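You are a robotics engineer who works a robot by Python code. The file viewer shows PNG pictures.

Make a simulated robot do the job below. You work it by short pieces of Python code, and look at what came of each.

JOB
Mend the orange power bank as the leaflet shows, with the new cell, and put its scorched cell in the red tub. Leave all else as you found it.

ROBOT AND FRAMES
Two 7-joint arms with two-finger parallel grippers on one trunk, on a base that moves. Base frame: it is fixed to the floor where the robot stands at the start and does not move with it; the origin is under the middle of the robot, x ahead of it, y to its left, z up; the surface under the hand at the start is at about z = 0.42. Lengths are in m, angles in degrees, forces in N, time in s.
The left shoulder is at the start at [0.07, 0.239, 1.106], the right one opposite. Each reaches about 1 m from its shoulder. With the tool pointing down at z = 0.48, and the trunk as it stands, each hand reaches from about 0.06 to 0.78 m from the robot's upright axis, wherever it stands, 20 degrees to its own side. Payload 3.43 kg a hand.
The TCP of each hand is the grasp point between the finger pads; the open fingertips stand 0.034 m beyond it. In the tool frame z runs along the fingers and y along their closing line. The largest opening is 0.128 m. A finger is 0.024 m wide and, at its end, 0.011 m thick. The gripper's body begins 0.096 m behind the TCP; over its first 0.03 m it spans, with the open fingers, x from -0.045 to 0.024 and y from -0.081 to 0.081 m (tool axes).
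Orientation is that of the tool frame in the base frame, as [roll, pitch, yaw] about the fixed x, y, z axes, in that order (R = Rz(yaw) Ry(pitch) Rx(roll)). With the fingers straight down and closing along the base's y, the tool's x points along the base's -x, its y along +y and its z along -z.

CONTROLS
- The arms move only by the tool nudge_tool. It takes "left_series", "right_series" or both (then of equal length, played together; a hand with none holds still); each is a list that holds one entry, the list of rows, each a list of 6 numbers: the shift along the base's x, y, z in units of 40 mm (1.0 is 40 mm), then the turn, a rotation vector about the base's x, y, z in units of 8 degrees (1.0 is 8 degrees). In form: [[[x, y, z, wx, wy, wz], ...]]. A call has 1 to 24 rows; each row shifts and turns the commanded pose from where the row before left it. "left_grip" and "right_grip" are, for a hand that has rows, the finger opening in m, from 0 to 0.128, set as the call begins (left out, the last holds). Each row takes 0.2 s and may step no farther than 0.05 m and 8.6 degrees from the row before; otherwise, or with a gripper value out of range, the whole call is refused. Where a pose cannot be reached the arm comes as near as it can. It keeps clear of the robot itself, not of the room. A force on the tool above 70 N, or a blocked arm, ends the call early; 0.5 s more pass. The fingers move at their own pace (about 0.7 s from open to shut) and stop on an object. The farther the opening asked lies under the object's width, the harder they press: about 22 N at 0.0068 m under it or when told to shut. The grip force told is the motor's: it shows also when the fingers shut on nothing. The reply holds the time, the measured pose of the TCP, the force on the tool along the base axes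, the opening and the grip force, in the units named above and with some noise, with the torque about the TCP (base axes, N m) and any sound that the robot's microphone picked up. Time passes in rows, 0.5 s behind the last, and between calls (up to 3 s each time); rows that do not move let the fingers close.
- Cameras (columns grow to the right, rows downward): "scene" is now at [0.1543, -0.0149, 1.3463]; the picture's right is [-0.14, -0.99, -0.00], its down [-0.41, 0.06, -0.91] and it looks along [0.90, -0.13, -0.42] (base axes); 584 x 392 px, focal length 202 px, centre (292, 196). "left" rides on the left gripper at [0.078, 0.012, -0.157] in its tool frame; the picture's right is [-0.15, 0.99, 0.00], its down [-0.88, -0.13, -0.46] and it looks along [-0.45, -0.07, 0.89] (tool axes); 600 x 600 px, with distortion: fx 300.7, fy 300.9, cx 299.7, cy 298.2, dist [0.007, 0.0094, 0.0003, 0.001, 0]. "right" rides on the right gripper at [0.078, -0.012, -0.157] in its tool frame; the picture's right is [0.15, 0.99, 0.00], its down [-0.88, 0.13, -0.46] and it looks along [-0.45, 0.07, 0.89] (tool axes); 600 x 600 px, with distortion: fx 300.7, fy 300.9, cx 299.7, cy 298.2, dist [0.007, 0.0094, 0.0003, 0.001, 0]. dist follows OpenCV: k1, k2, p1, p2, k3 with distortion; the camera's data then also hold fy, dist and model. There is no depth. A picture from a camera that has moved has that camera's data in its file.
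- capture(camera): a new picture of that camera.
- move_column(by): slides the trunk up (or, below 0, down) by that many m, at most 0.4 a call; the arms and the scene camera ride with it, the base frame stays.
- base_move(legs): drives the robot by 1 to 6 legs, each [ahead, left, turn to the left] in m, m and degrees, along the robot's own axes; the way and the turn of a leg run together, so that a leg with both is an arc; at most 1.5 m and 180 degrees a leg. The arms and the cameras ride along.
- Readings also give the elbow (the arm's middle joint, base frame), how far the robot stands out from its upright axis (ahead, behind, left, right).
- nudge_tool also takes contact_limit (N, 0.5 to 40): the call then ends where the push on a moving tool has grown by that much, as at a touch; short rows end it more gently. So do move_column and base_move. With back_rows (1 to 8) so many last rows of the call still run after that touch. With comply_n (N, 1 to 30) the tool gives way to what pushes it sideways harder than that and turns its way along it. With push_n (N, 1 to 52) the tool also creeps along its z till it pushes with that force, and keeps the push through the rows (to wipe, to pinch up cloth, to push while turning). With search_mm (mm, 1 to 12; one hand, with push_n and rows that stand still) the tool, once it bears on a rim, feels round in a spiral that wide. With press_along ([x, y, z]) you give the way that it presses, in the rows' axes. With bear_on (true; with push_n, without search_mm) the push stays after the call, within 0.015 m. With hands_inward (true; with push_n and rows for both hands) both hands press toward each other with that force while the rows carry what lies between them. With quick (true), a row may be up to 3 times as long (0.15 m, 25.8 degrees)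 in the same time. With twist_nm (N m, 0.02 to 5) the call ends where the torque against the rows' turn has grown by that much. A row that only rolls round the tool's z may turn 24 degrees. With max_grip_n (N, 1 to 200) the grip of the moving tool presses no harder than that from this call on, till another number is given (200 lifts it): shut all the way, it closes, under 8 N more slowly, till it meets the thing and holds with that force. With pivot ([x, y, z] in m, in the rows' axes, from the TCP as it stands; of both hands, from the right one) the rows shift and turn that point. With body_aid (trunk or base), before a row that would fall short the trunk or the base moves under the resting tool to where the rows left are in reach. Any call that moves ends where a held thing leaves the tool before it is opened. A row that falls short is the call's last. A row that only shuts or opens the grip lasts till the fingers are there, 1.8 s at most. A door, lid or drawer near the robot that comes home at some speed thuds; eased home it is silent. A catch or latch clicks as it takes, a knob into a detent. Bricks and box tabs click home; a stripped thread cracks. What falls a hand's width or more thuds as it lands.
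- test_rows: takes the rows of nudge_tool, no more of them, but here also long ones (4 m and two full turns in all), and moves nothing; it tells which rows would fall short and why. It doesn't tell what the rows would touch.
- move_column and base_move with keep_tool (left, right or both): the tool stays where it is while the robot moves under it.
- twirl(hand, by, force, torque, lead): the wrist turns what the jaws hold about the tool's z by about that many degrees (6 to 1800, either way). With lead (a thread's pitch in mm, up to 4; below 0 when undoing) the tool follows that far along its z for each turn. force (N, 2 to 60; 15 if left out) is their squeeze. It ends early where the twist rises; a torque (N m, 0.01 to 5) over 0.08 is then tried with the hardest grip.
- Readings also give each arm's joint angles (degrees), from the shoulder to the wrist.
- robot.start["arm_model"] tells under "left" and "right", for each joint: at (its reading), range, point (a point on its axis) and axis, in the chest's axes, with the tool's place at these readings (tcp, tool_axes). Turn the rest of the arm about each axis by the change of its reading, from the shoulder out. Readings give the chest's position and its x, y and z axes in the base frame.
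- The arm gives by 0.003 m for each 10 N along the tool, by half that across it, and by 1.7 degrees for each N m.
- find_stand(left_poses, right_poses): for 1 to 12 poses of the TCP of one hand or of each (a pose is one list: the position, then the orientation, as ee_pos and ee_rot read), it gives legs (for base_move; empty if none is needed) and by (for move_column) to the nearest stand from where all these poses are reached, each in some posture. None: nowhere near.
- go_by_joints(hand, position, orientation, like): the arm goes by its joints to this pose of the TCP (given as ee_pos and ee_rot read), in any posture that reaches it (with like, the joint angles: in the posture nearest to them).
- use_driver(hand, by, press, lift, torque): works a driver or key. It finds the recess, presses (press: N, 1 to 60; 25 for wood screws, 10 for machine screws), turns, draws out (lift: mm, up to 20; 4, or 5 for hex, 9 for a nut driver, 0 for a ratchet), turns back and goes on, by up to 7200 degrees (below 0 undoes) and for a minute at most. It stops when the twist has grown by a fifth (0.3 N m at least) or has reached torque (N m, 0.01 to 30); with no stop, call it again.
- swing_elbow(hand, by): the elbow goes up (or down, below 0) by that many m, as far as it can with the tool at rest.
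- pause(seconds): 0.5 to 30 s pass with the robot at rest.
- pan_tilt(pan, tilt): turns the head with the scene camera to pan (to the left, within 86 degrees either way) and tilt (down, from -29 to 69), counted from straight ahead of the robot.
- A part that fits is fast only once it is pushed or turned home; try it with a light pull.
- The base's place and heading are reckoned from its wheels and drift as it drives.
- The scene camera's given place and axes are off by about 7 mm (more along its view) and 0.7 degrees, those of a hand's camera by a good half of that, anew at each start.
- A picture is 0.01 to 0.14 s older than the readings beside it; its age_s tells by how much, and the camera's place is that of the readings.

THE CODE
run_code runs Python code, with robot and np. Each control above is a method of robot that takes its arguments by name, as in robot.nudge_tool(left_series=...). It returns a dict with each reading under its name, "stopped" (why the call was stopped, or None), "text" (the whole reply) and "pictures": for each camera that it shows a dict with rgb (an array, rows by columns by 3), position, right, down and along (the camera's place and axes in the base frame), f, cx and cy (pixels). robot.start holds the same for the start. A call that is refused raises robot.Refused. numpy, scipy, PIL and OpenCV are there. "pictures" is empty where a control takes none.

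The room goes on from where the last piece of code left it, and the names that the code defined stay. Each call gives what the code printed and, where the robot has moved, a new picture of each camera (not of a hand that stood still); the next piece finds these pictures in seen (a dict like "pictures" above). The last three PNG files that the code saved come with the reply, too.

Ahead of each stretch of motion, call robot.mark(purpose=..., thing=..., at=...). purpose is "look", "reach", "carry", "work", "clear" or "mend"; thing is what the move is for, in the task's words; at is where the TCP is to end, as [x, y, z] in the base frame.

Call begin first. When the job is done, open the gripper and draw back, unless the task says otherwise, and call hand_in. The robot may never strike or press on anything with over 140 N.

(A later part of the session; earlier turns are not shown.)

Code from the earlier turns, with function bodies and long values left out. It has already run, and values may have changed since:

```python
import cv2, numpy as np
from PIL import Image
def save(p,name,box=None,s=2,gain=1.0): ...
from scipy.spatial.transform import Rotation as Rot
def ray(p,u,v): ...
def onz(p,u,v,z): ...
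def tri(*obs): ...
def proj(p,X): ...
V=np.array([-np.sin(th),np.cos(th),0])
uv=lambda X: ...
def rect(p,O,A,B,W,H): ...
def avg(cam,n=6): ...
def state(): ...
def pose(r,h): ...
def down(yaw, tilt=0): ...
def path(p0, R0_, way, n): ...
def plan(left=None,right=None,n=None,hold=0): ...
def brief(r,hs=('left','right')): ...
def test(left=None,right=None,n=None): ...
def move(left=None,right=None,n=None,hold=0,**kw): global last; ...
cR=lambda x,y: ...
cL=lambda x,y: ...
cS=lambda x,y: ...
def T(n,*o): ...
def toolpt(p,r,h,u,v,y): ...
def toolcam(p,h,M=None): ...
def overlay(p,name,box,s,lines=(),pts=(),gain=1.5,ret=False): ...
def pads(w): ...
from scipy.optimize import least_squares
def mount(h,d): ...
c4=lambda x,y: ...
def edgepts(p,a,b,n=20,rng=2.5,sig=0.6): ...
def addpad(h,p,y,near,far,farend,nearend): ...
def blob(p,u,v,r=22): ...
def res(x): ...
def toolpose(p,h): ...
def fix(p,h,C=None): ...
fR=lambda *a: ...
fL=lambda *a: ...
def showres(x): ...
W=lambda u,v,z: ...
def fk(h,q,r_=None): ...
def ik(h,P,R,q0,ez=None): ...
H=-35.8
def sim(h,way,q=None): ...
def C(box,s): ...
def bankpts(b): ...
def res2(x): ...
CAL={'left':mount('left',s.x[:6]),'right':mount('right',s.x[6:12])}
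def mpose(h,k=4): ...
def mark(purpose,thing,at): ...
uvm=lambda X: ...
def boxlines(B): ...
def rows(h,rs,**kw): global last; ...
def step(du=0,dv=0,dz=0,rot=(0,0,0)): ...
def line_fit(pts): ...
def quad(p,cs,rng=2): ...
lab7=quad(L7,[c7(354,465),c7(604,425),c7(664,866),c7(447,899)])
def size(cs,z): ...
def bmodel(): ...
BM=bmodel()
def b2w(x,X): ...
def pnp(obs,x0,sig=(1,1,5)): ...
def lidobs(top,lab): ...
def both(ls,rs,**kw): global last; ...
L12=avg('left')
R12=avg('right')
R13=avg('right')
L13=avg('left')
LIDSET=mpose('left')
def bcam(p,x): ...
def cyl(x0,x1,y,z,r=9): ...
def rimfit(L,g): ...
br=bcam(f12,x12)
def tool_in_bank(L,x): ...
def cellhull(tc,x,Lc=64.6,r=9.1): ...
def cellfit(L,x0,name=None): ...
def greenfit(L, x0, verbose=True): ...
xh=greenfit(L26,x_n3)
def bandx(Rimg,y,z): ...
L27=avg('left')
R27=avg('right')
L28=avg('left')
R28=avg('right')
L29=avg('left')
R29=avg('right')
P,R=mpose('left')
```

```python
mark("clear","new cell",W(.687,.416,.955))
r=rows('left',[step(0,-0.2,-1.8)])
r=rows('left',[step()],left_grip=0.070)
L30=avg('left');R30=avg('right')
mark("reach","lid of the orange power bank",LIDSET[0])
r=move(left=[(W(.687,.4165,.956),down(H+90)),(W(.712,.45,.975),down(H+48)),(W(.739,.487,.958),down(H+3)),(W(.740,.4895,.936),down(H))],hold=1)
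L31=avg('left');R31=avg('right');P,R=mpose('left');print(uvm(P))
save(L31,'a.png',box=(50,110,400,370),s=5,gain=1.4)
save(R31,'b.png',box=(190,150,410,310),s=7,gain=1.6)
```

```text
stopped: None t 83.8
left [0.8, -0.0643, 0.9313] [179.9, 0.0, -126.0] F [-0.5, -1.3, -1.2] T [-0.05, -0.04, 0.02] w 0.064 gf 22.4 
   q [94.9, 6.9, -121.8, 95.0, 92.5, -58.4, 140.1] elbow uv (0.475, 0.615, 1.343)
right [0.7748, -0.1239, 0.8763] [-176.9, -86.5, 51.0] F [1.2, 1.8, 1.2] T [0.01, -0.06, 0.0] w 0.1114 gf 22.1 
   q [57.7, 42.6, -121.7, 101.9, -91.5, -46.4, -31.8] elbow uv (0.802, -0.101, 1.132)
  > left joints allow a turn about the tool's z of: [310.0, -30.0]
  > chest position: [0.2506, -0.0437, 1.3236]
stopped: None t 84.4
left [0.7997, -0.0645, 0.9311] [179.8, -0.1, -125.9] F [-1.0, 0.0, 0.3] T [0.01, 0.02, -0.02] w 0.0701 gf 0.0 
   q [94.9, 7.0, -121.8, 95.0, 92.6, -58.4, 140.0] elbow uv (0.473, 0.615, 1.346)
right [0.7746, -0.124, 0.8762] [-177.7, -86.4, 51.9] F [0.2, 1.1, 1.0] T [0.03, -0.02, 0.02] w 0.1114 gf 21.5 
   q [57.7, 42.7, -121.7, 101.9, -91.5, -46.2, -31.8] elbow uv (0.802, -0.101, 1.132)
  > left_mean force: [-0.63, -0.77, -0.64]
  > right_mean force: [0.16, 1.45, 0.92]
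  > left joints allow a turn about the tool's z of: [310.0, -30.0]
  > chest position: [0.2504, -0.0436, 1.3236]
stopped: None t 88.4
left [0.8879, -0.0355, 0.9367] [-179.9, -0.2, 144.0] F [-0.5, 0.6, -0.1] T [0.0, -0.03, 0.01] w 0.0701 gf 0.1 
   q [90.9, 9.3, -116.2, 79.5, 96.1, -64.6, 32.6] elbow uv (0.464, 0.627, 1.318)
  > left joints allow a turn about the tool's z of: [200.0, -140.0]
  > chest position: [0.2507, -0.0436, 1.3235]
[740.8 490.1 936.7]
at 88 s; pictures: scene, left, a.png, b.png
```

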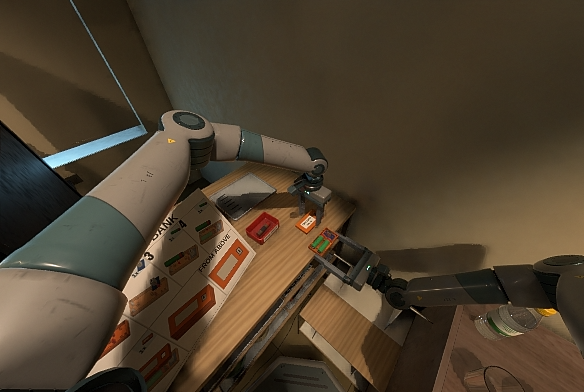

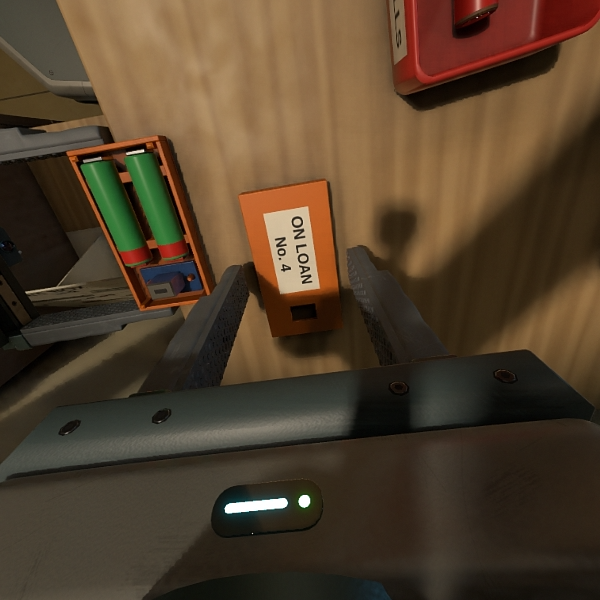

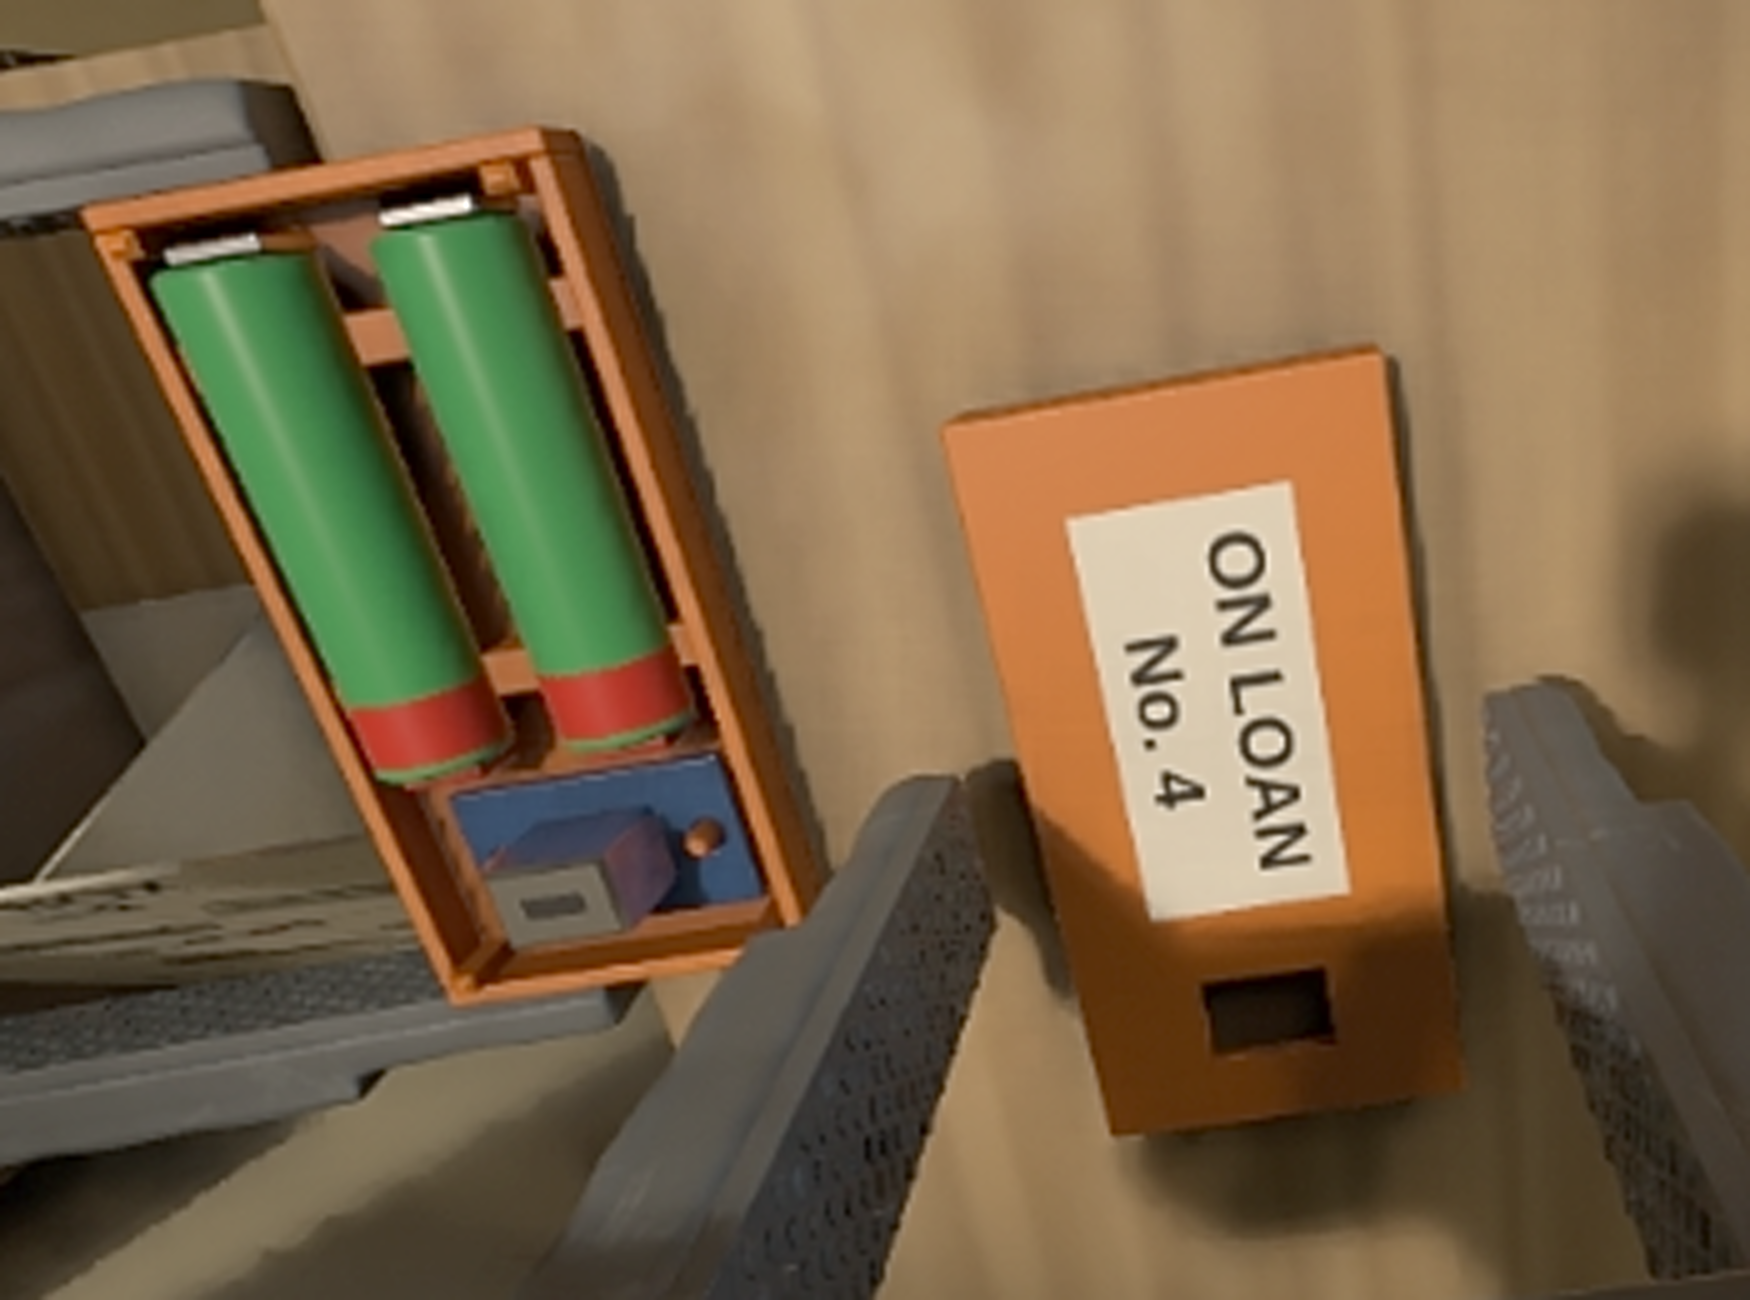

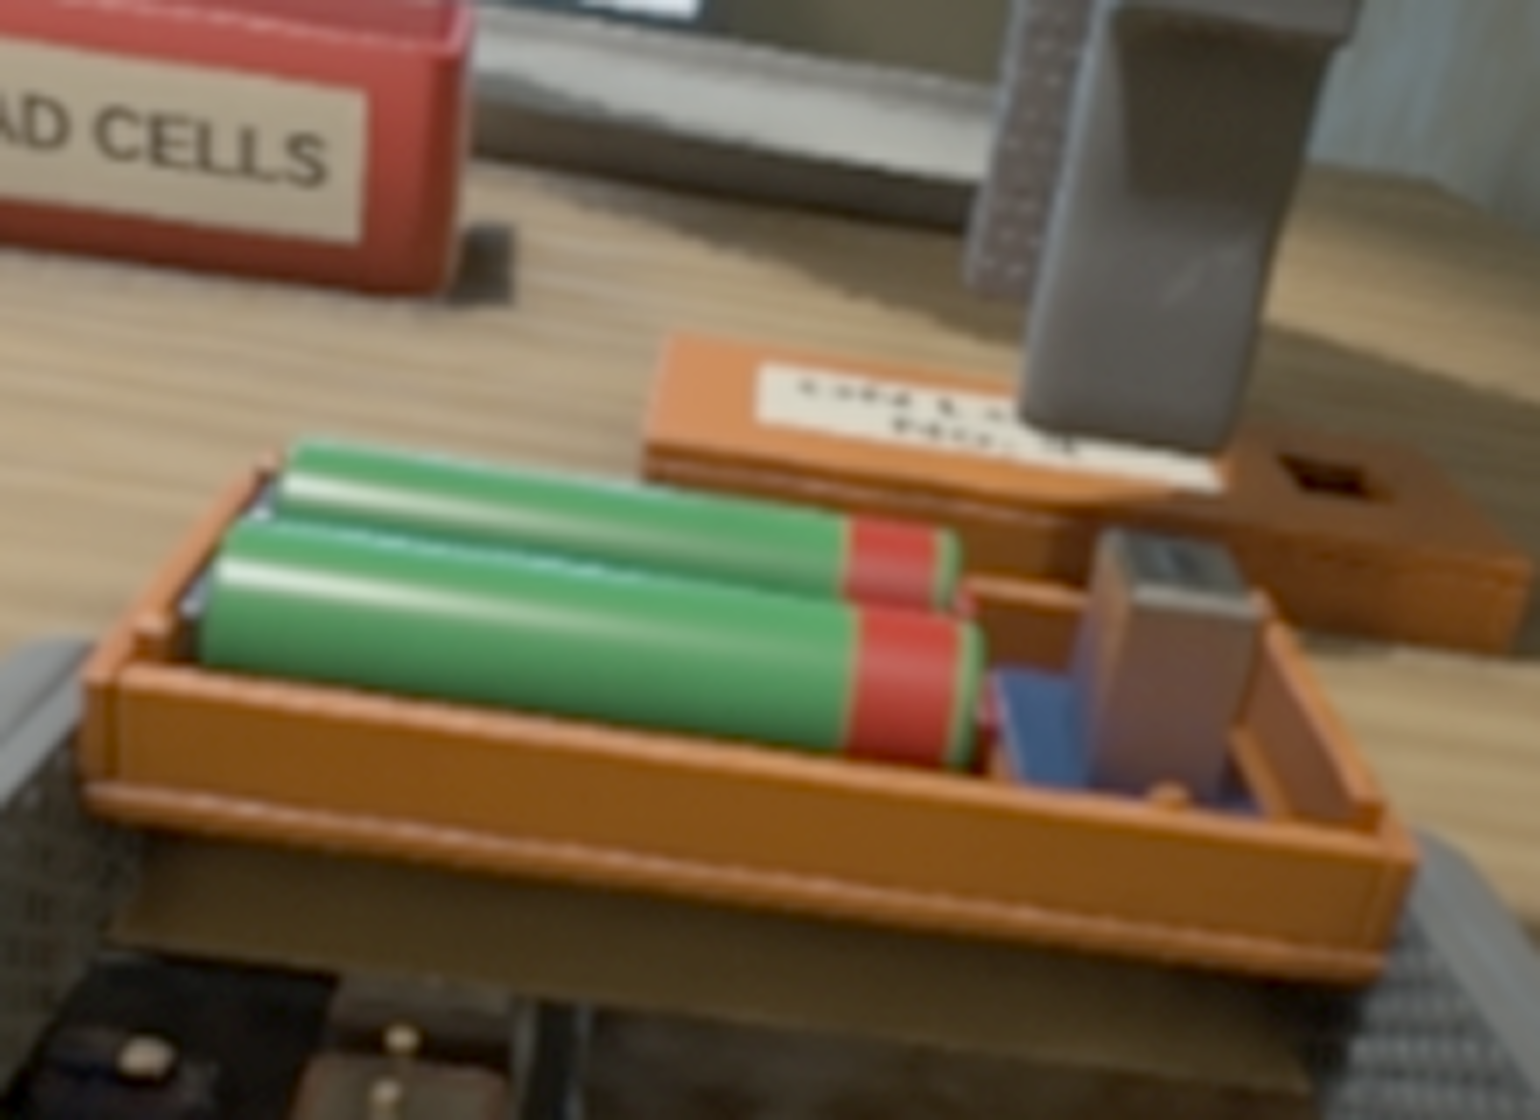

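```python
Rflip=Rot.from_euler('y',180,degrees=True)
def lid_in_tool(L,x0):
    tc=toolcam(L,'left',CAL);ks=['t1','t2','t3','t4','l1','l2','l3','l4'];M=np.array([BM[k] for k in ks])-[0,0,25]
    pr=lambda x:proj(tc,((Rot.from_euler('xyz',x[3:],degrees=True)*Rflip).apply(M)+x[:3])*1e-3);x=np.array(x0,float)
    for rng in (3,1.2):
        g=pr(x);lab=quad(L,g[4:],rng);o=np.vstack([quad(L,g[:4]+(lab-g[4:]).mean(0),1.2),lab])
        s=least_squares(lambda x:np.r_[(pr(x)-o).ravel()/.15,x[3:5]/.3],x,loss='soft_l1');x=s.x
    print('lid in tool',x.round(2),np.sqrt(np.mean(s.fun**2)).round(2));return x
l0=lid_in_tool(L13,[-3,0,25,0,0,0]);l1=lid_in_tool(L31,[-3,0,46.5,0,0,0])
P,R=mpose('left');Rn=down(H-0.1);Pn=P+R.apply(l1[:3]*1e-3)-Rn.apply(l0[:3]*1e-3);print(uvm(Pn));Pn[2]=.9158
assert np.linalg.norm(Pn-LIDSET[0])<.004
r=move(left=[(Pn,Rn)],n=6,hold=1)
l2=lid_in_tool(avg('left'),l0)
if 24.3<l2[2]<27.5 and abs(l2[1])<2.5:
    r=rows('left',[step()],left_grip=0.0);L32=avg('left');l2=lid_in_tool(L32,l0)
```

```text
lid in tool [-2.96 -0.23 24.64  0.02  0.51  0.07] 1.23
lid in tool [-1.85 -0.64 46.2  -0.21 -0.25 -0.2 ] 1.3
[739.5 489.6 915.1]
stopped: None t 89.9
left [0.8862, -0.0368, 0.9156] [-179.9, 0.4, 144.0] F [-0.4, 0.1, 0.3] T [0.05, 0.04, -0.01] w 0.0701 gf 0.1 
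   q [89.0, 9.2, -116.6, 78.9, 94.1, -63.0, 33.1] elbow uv (0.465, 0.626, 1.302)
  > left joints allow a turn about the tool's z of: [200.0, -140.0]
  > chest position: [0.2506, -0.0435, 1.3235]
lid in tool [-2.65  0.19 25.14 -0.23  0.18 -0.15] 1.1
stopped: None t 90.8
left [0.8858, -0.0368, 0.9154] [-179.8, 0.2, 144.0] F [0.8, 1.0, 0.1] T [-0.04, 0.0, -0.01] w 0.0574 gf 22.0 
   q [88.9, 9.2, -116.6, 78.8, 94.2, -63.1, 33.0] elbow uv (0.465, 0.626, 1.302)
right [0.7747, -0.1241, 0.8763] [-177.7, -86.4, 51.9] F [0.9, 0.2, 0.1] T [0.03, 0.04, -0.01] w 0.1114 gf 21.8 
   q [57.7, 42.7, -121.7, 102.0, -91.5, -46.2, -31.9] elbow uv (0.802, -0.101, 1.132)
  > left_mean force: [-0.05, -0.17, 0.15]
  > right_mean force: [-0.16, 0.29, 0.02]
  > left joints allow a turn about the tool's z of: [200.0, -140.0]
  > chest position: [0.2506, -0.0435, 1.3235]
lid in tool [-2.8  -0.28 24.96 -0.07  0.22 -0.01] 1.31
at 91 s; pictures: scene, left
```

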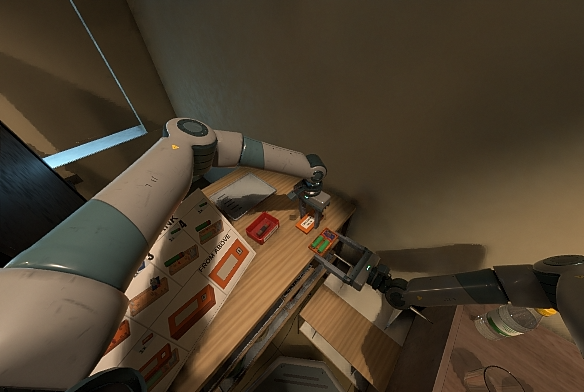

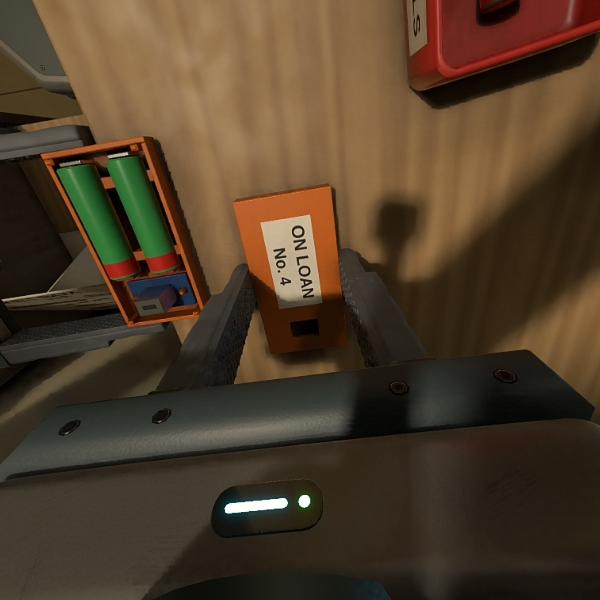

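```python
mark("carry","lid of the orange power bank",W(.70,.394,.936))
r=move(left=[(W(.738,.487,.948),down(H)),(W(.716,.435,.968),down(H)),(W(.701,.396,.958),down(H)),(W(.70,.394,.9365),down(H))],n=13,hold=2)
L33=avg('left');R33=avg('right');P,R=mpose('left');print(uvm(P));lid_in_tool(L33,l0)
def pair(a,b,box,s,name,gain=1.6,ax=0):
    Image.fromarray(np.concatenate([overlay(p,None,box,s,ret=True,gain=gain) for p in (a,b)],ax)).save(name)
pair(R13,R33,(190,180,415,295),7,'a.png');pair(L13,L33,(215,160,355,220),12,'b.png')
```

```text
stopped: None t 93.9
left [0.7975, -0.0895, 0.9376] [179.8, -0.1, 144.5] F [-0.6, -0.5, 0.1] T [-0.04, -0.01, -0.02] w 0.0574 gf 21.9 
   q [92.6, 5.2, -117.4, 92.9, 91.0, -62.9, 51.4] elbow uv (0.482, 0.604, 1.331)
  > left_mean force: [-0.35, 0.07, -0.31]
  > right_mean force: [0.11, -0.04, 0.4]
  > left joints allow a turn about the tool's z of: [220.0, -120.0]
  > chest position: [0.25, -0.0427, 1.3258]
[699.7 393.2 937. ]
lid in tool [-2.58 -0.25 24.21 -0.27  0.7  -0.14] 1.23
at 94 s; pictures: scene, left, a.png, b.png
```

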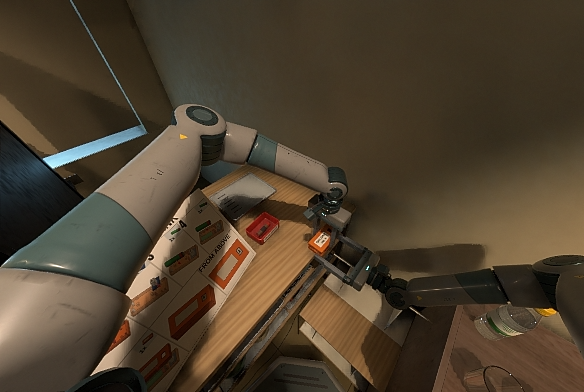

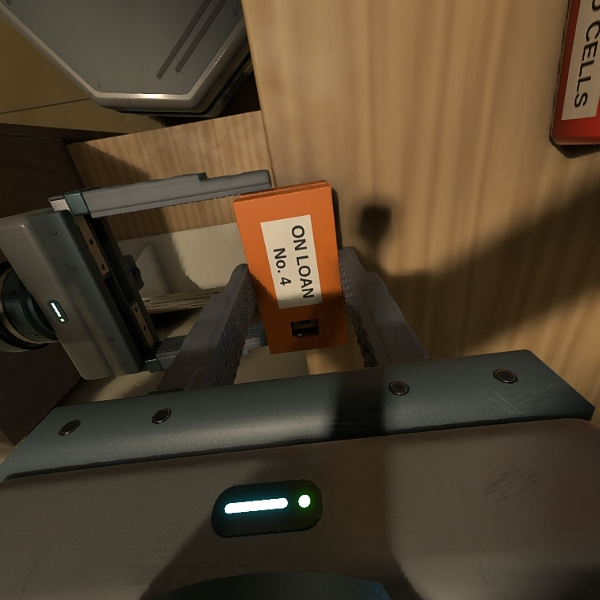

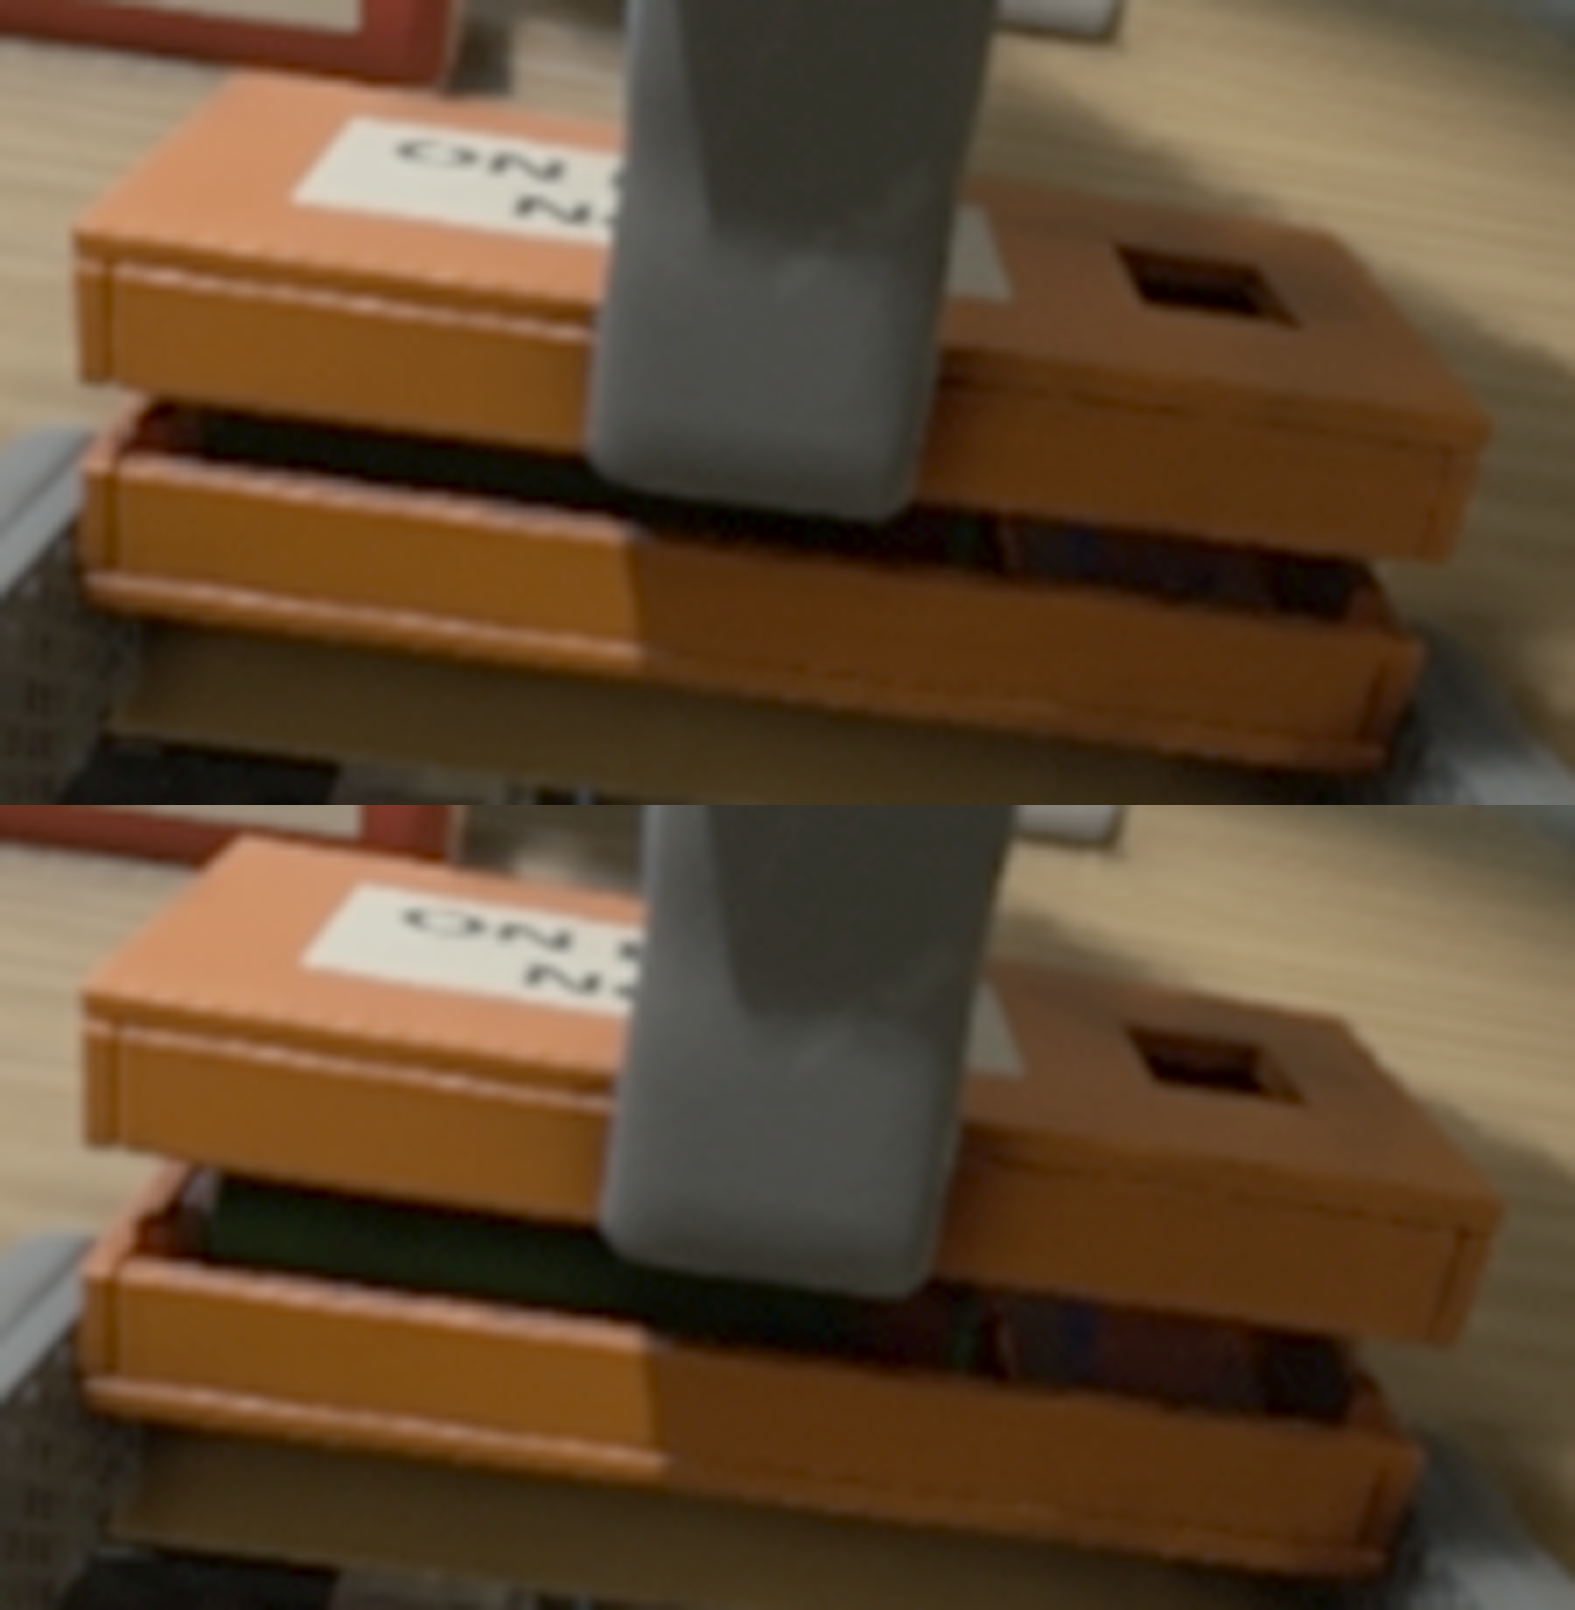

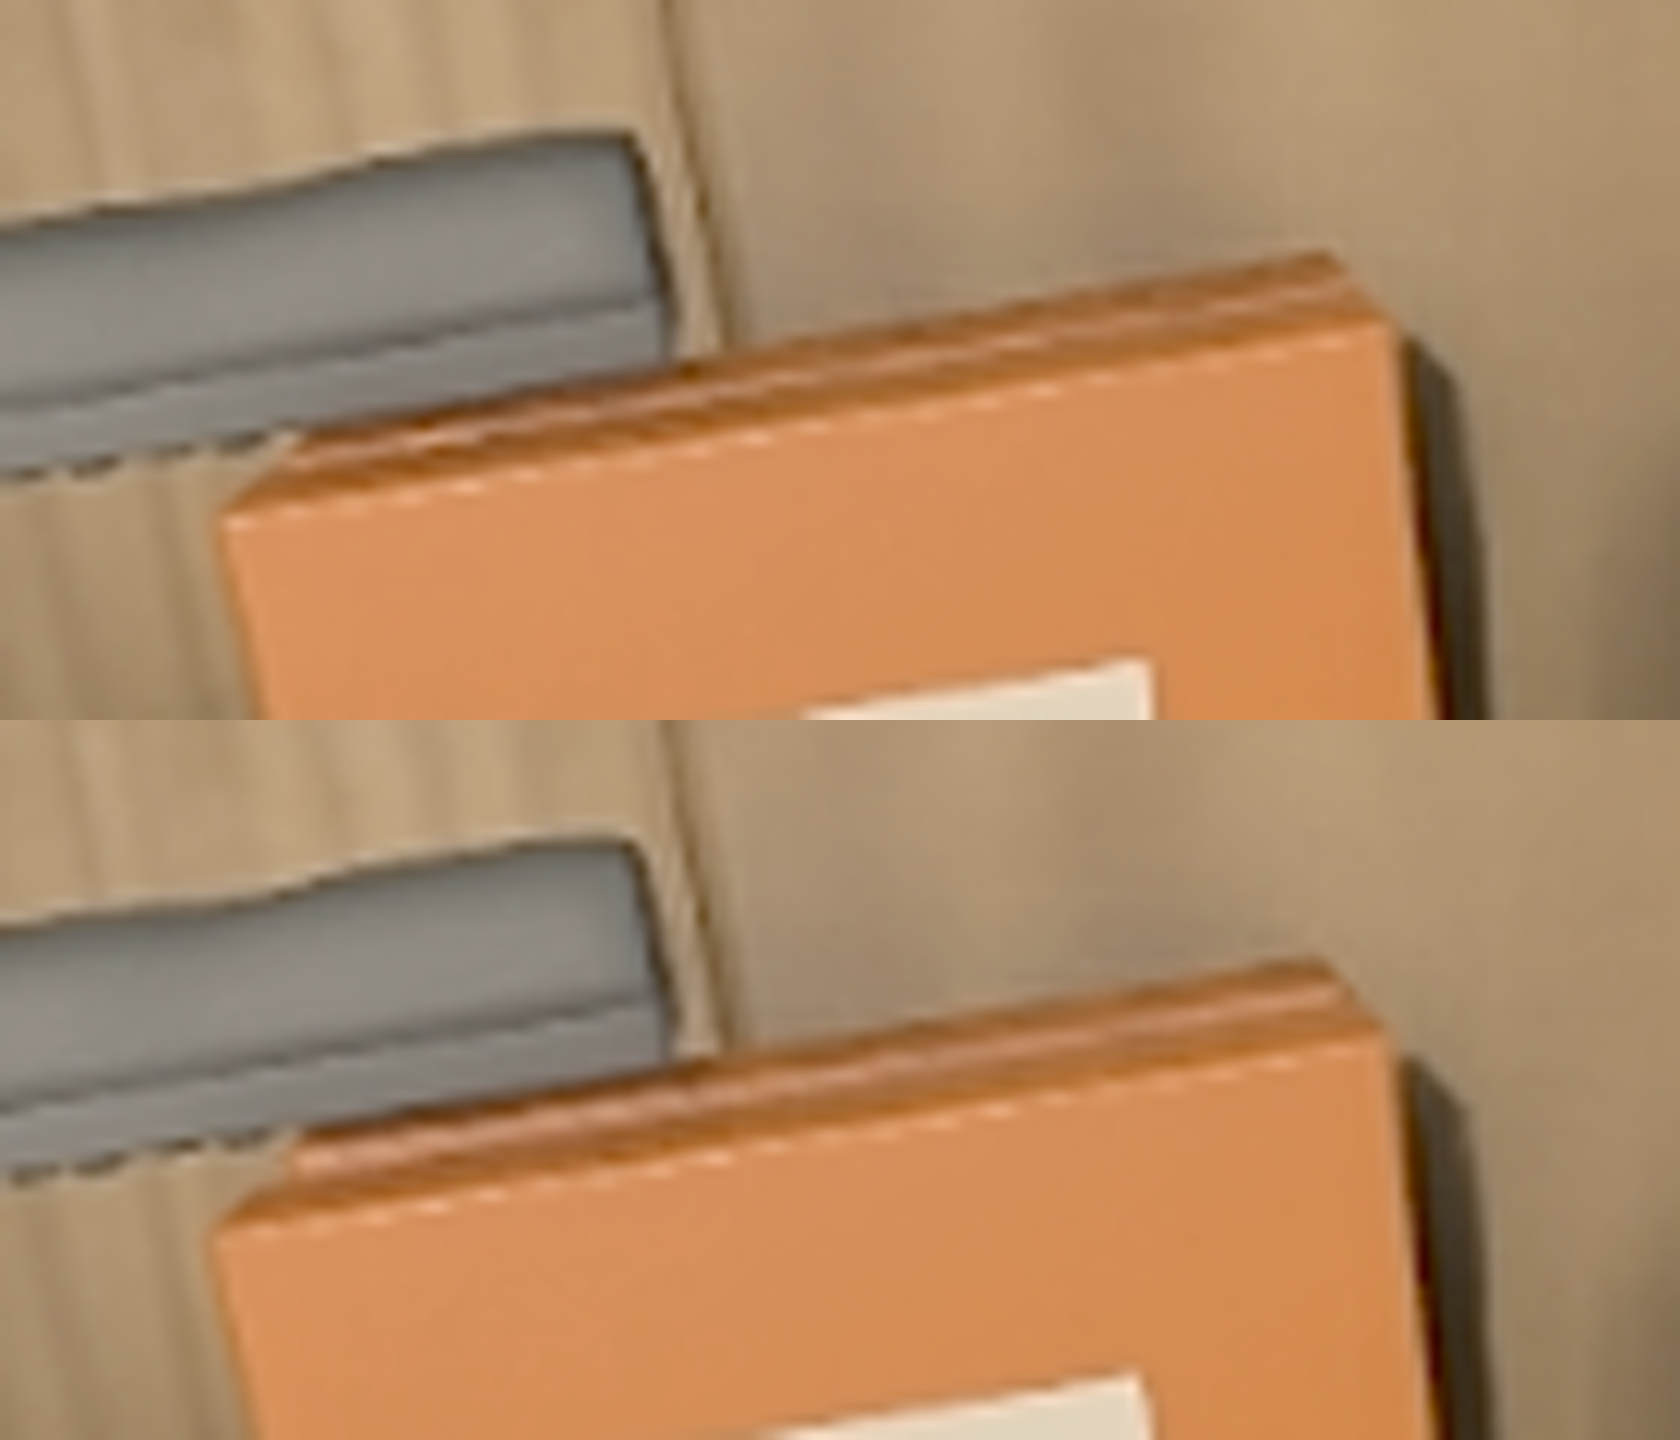

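```python
def track(A,B,q,g,w=5,rng=4):
    k=6;cut=lambda im,c,r:cv2.warpAffine(im['rgb'].astype(np.float32),np.array([[k,0,k*(r-c[0])],[0,k,k*(r-c[1])]],float),(2*r*k+1,)*2,flags=cv2.INTER_CUBIC)
    m=cv2.matchTemplate(cut(B,g,w+rng),cut(A,q,w),cv2.TM_CCOEFF_NORMED);j,i=np.unravel_index(m.argmax(),m.shape)
    return np.array(g)+np.array([i,j])/k-rng,m.max()
FP=np.array([[-54,-28.7,23],[54,-28.7,23],[-42,-15,25],[-42,15,25],[18,-15,25],[18,15,25]])
def lidoff(Rimg,Limg,dz):
    q0=proj(br,FP);g=proj(br,FP+[0,0,dz]);tr_=[track(R12,Rimg,a,b) for a,b in zip(q0,g)];q=np.array([t[0] for t in tr_])
    # left camera: shift of the right fingertip (fixed to the shell) against the lid label
    tc=toolcam(L12,'left',CAL);f0=np.array([268.,178.]);X0=onz(tc,*f0,.0405);f1,c=track(L12,Limg,f0,proj(tc,X0+[0,0,dz*1e-3])[0],5,3)
    dl=np.mean([onz(tc,*a,.025)-onz(tc,*b,.025) for a,b in zip(quad(Limg,lab7),quad(L12,lab7))],0)
    d=(onz(tc,*f1,.0405+dz*1e-3)-X0-dl)*1e3;print('left cam: lid du,dv',round(d[0],2),round(-d[1],2),round(c,2))
    f=lambda x:np.r_[(proj(br,Rot.from_euler('xyz',x[3:],degrees=True).apply(FP-[0,0,12.5])+[0,0,12.5]+x[:3])-q).ravel()/.2,(x[1]+d[1])/.25,x[3:]/.6]
    s=least_squares(f,[0,0,dz,0,0,0],loss='soft_l1');print('lid offset',s.x.round(2),s.fun.round(1),[round(t[1],2) for t in tr_]);return s.x
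lidoff(R13,L13,6.3);xo=lidoff(R33,L33,9)
```

```text
left cam: lid du,dv -0.77 0.15 0.97
lid offset [-0.18  0.05  6.19 -0.   -0.23  0.13] [ 0.1  0.5  0.1 -0.8 -0.2 -0.2  2.  -1.4 -0.1  0.7 -1.2  0.7 -0.4 -0.
 -0.4  0.2] [np.float32(0.99), np.float32(0.94), np.float32(0.99), np.float32(0.99), np.float32(0.99), np.float32(0.98)]
left cam: lid du,dv 0.64 0.27 0.95
lid offset [ 0.28  0.25  8.88 -0.11  0.56 -0.06] [ 0.  -0.5 -0.  -0.2 -0.9  0.3  4.6  0.4  0.9  2.1 -4.2 -3.5 -0.1 -0.2
  0.9 -0.1] [np.float32(0.98), np.float32(0.97), np.float32(1.0), np.float32(0.98), np.float32(0.99), np.float32(0.96)]
at 94 s; pictures: none, as the robot has not moved
```

```python
mark("carry","lid of the orange power bank",W(.6993,.393,.930))
r=rows('left',[step(-0.25,-0.05,-1.2,-0.25*V)]*2+[step(0,0,-1)]*5,contact_limit=4)
L34=avg('left');R34=avg('right');P,R=mpose('left');print(uvm(P));xo=lidoff(R34,L34,P[2]*1e3-928.2)
save(R34,'a.png',box=(190,180,415,295),s=7,gain=1.6)
```

```text
stopped: None t 95.5
left [0.797, -0.0897, 0.9302] [179.8, 0.7, 144.6] F [0.7, -0.8, -0.1] T [-0.03, -0.02, 0.0] w 0.0574 gf 21.8 
   q [92.0, 5.5, -117.7, 93.4, 89.6, -62.0, 52.2] elbow uv (0.483, 0.605, 1.325)
right [0.7746, -0.124, 0.8763] [-177.6, -86.4, 51.7] F [0.5, -0.9, 0.3] T [0.0, -0.04, 0.0] w 0.1114 gf 21.5 
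   q [57.7, 42.6, -121.7, 101.8, -91.5, -46.3, -31.8] elbow uv (0.802, -0.101, 1.132)
  > left joints allow a turn about the tool's z of: [220.0, -120.0]
  > chest position: [0.2499, -0.0427, 1.3258]
[699.6 393.8 930.4]
left cam: lid du,dv 0.57 -0.04 0.97
lid offset [-0.28 -0.02  2.53  0.18 -0.09  0.02] [-0.4 -0.6  0.1 -0.3 -0.1  0.6  1.   0.   0.6  1.5 -1.6 -0.6  0.1  0.3
 -0.2  0. ] [np.float32(0.98), np.float32(0.91), np.float32(1.0), np.float32(1.0), np.float32(1.0), np.float32(0.98)]
at 96 s; pictures: scene, left, a.png
```

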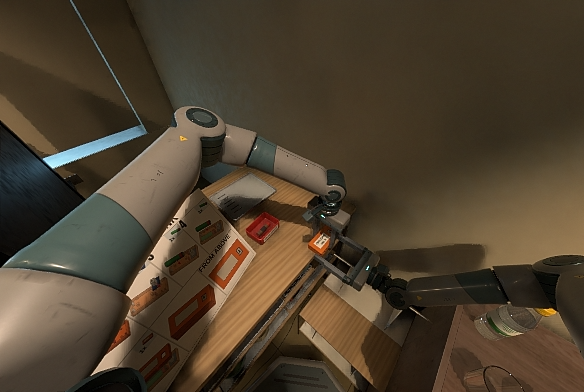

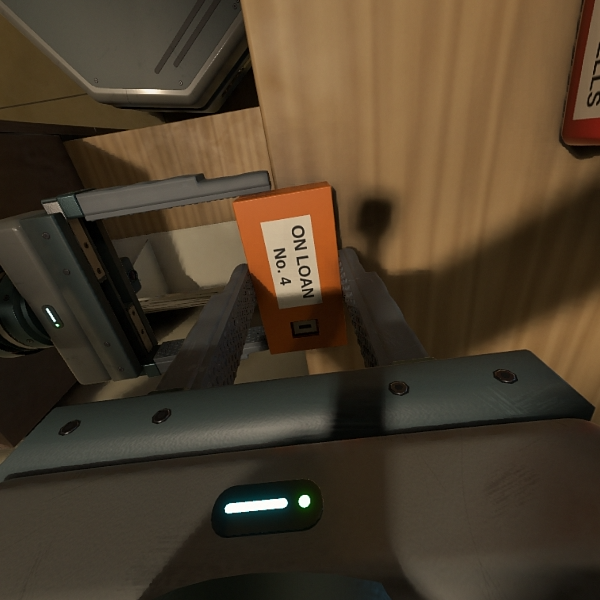

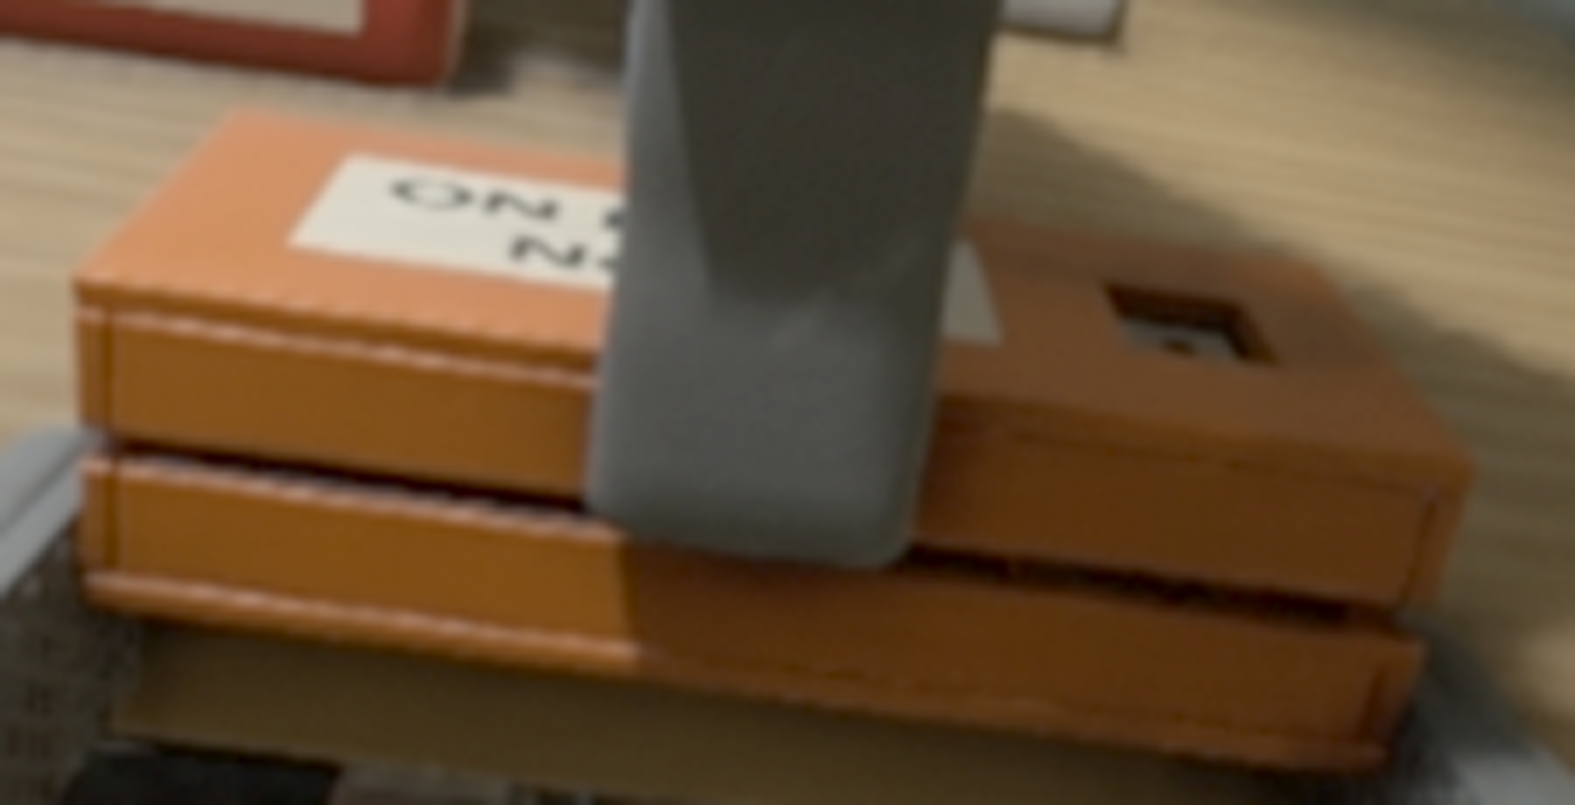

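```python
mark("work","lid of the orange power bank",W(.6995,.3937,.928))
r=rows('left',[step(0.1,0,-0.8)]+[step(0,0,-0.8)]*7+[step()]*3,contact_limit=20)
L35=avg('left');R35=avg('right');P,R=mpose('left');print(uvm(P));xo=lidoff(R35,L35,0.3);lid_in_tool(L35,l0)
pair(R12,R35,(190,180,415,295),7,'a.png')
```

```text
stopped: None t 97.9
left [0.7971, -0.0889, 0.9285] [179.8, 0.6, 144.6] F [-0.9, 1.1, 12.5] T [0.02, 0.12, 0.01] w 0.0574 gf 21.9 
   q [91.7, 5.4, -117.7, 92.9, 89.6, -62.1, 51.9] elbow uv (0.483, 0.604, 1.323)
right [0.7745, -0.124, 0.8761] [-177.9, -86.4, 52.0] F [1.8, 0.5, -1.2] T [-0.01, 0.0, 0.0] w 0.1114 gf 22.2 
   q [57.7, 42.5, -121.8, 101.6, -91.7, -46.3, -31.6] elbow uv (0.797, -0.102, 1.132)
  > left_mean force: [-0.56, 1.07, 12.13]
  > right_mean force: [0.86, -0.53, -1.02]
  > left joints allow a turn about the tool's z of: [220.0, -120.0]
  > chest position: [0.2495, -0.0421, 1.3252]
[699.1 393.8 928.5]
left cam: lid du,dv 0.44 -0.22 0.99
lid offset [-0.07 -0.22  0.74 -0.05  0.2   0.1 ] [-0.7 -0.8  0.4 -0.2  0.5  0.6  1.1  0.3 -0.   2.3 -3.1 -4.8  0.  -0.1
  0.3  0.2] [np.float32(0.99), np.float32(0.95), np.float32(1.0), np.float32(1.0), np.float32(1.0), np.float32(0.98)]
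lid in tool [-2.63 -0.26 24.36 -0.31  0.46 -0.21] 0.8
at 98 s; pictures: scene, a.png
```

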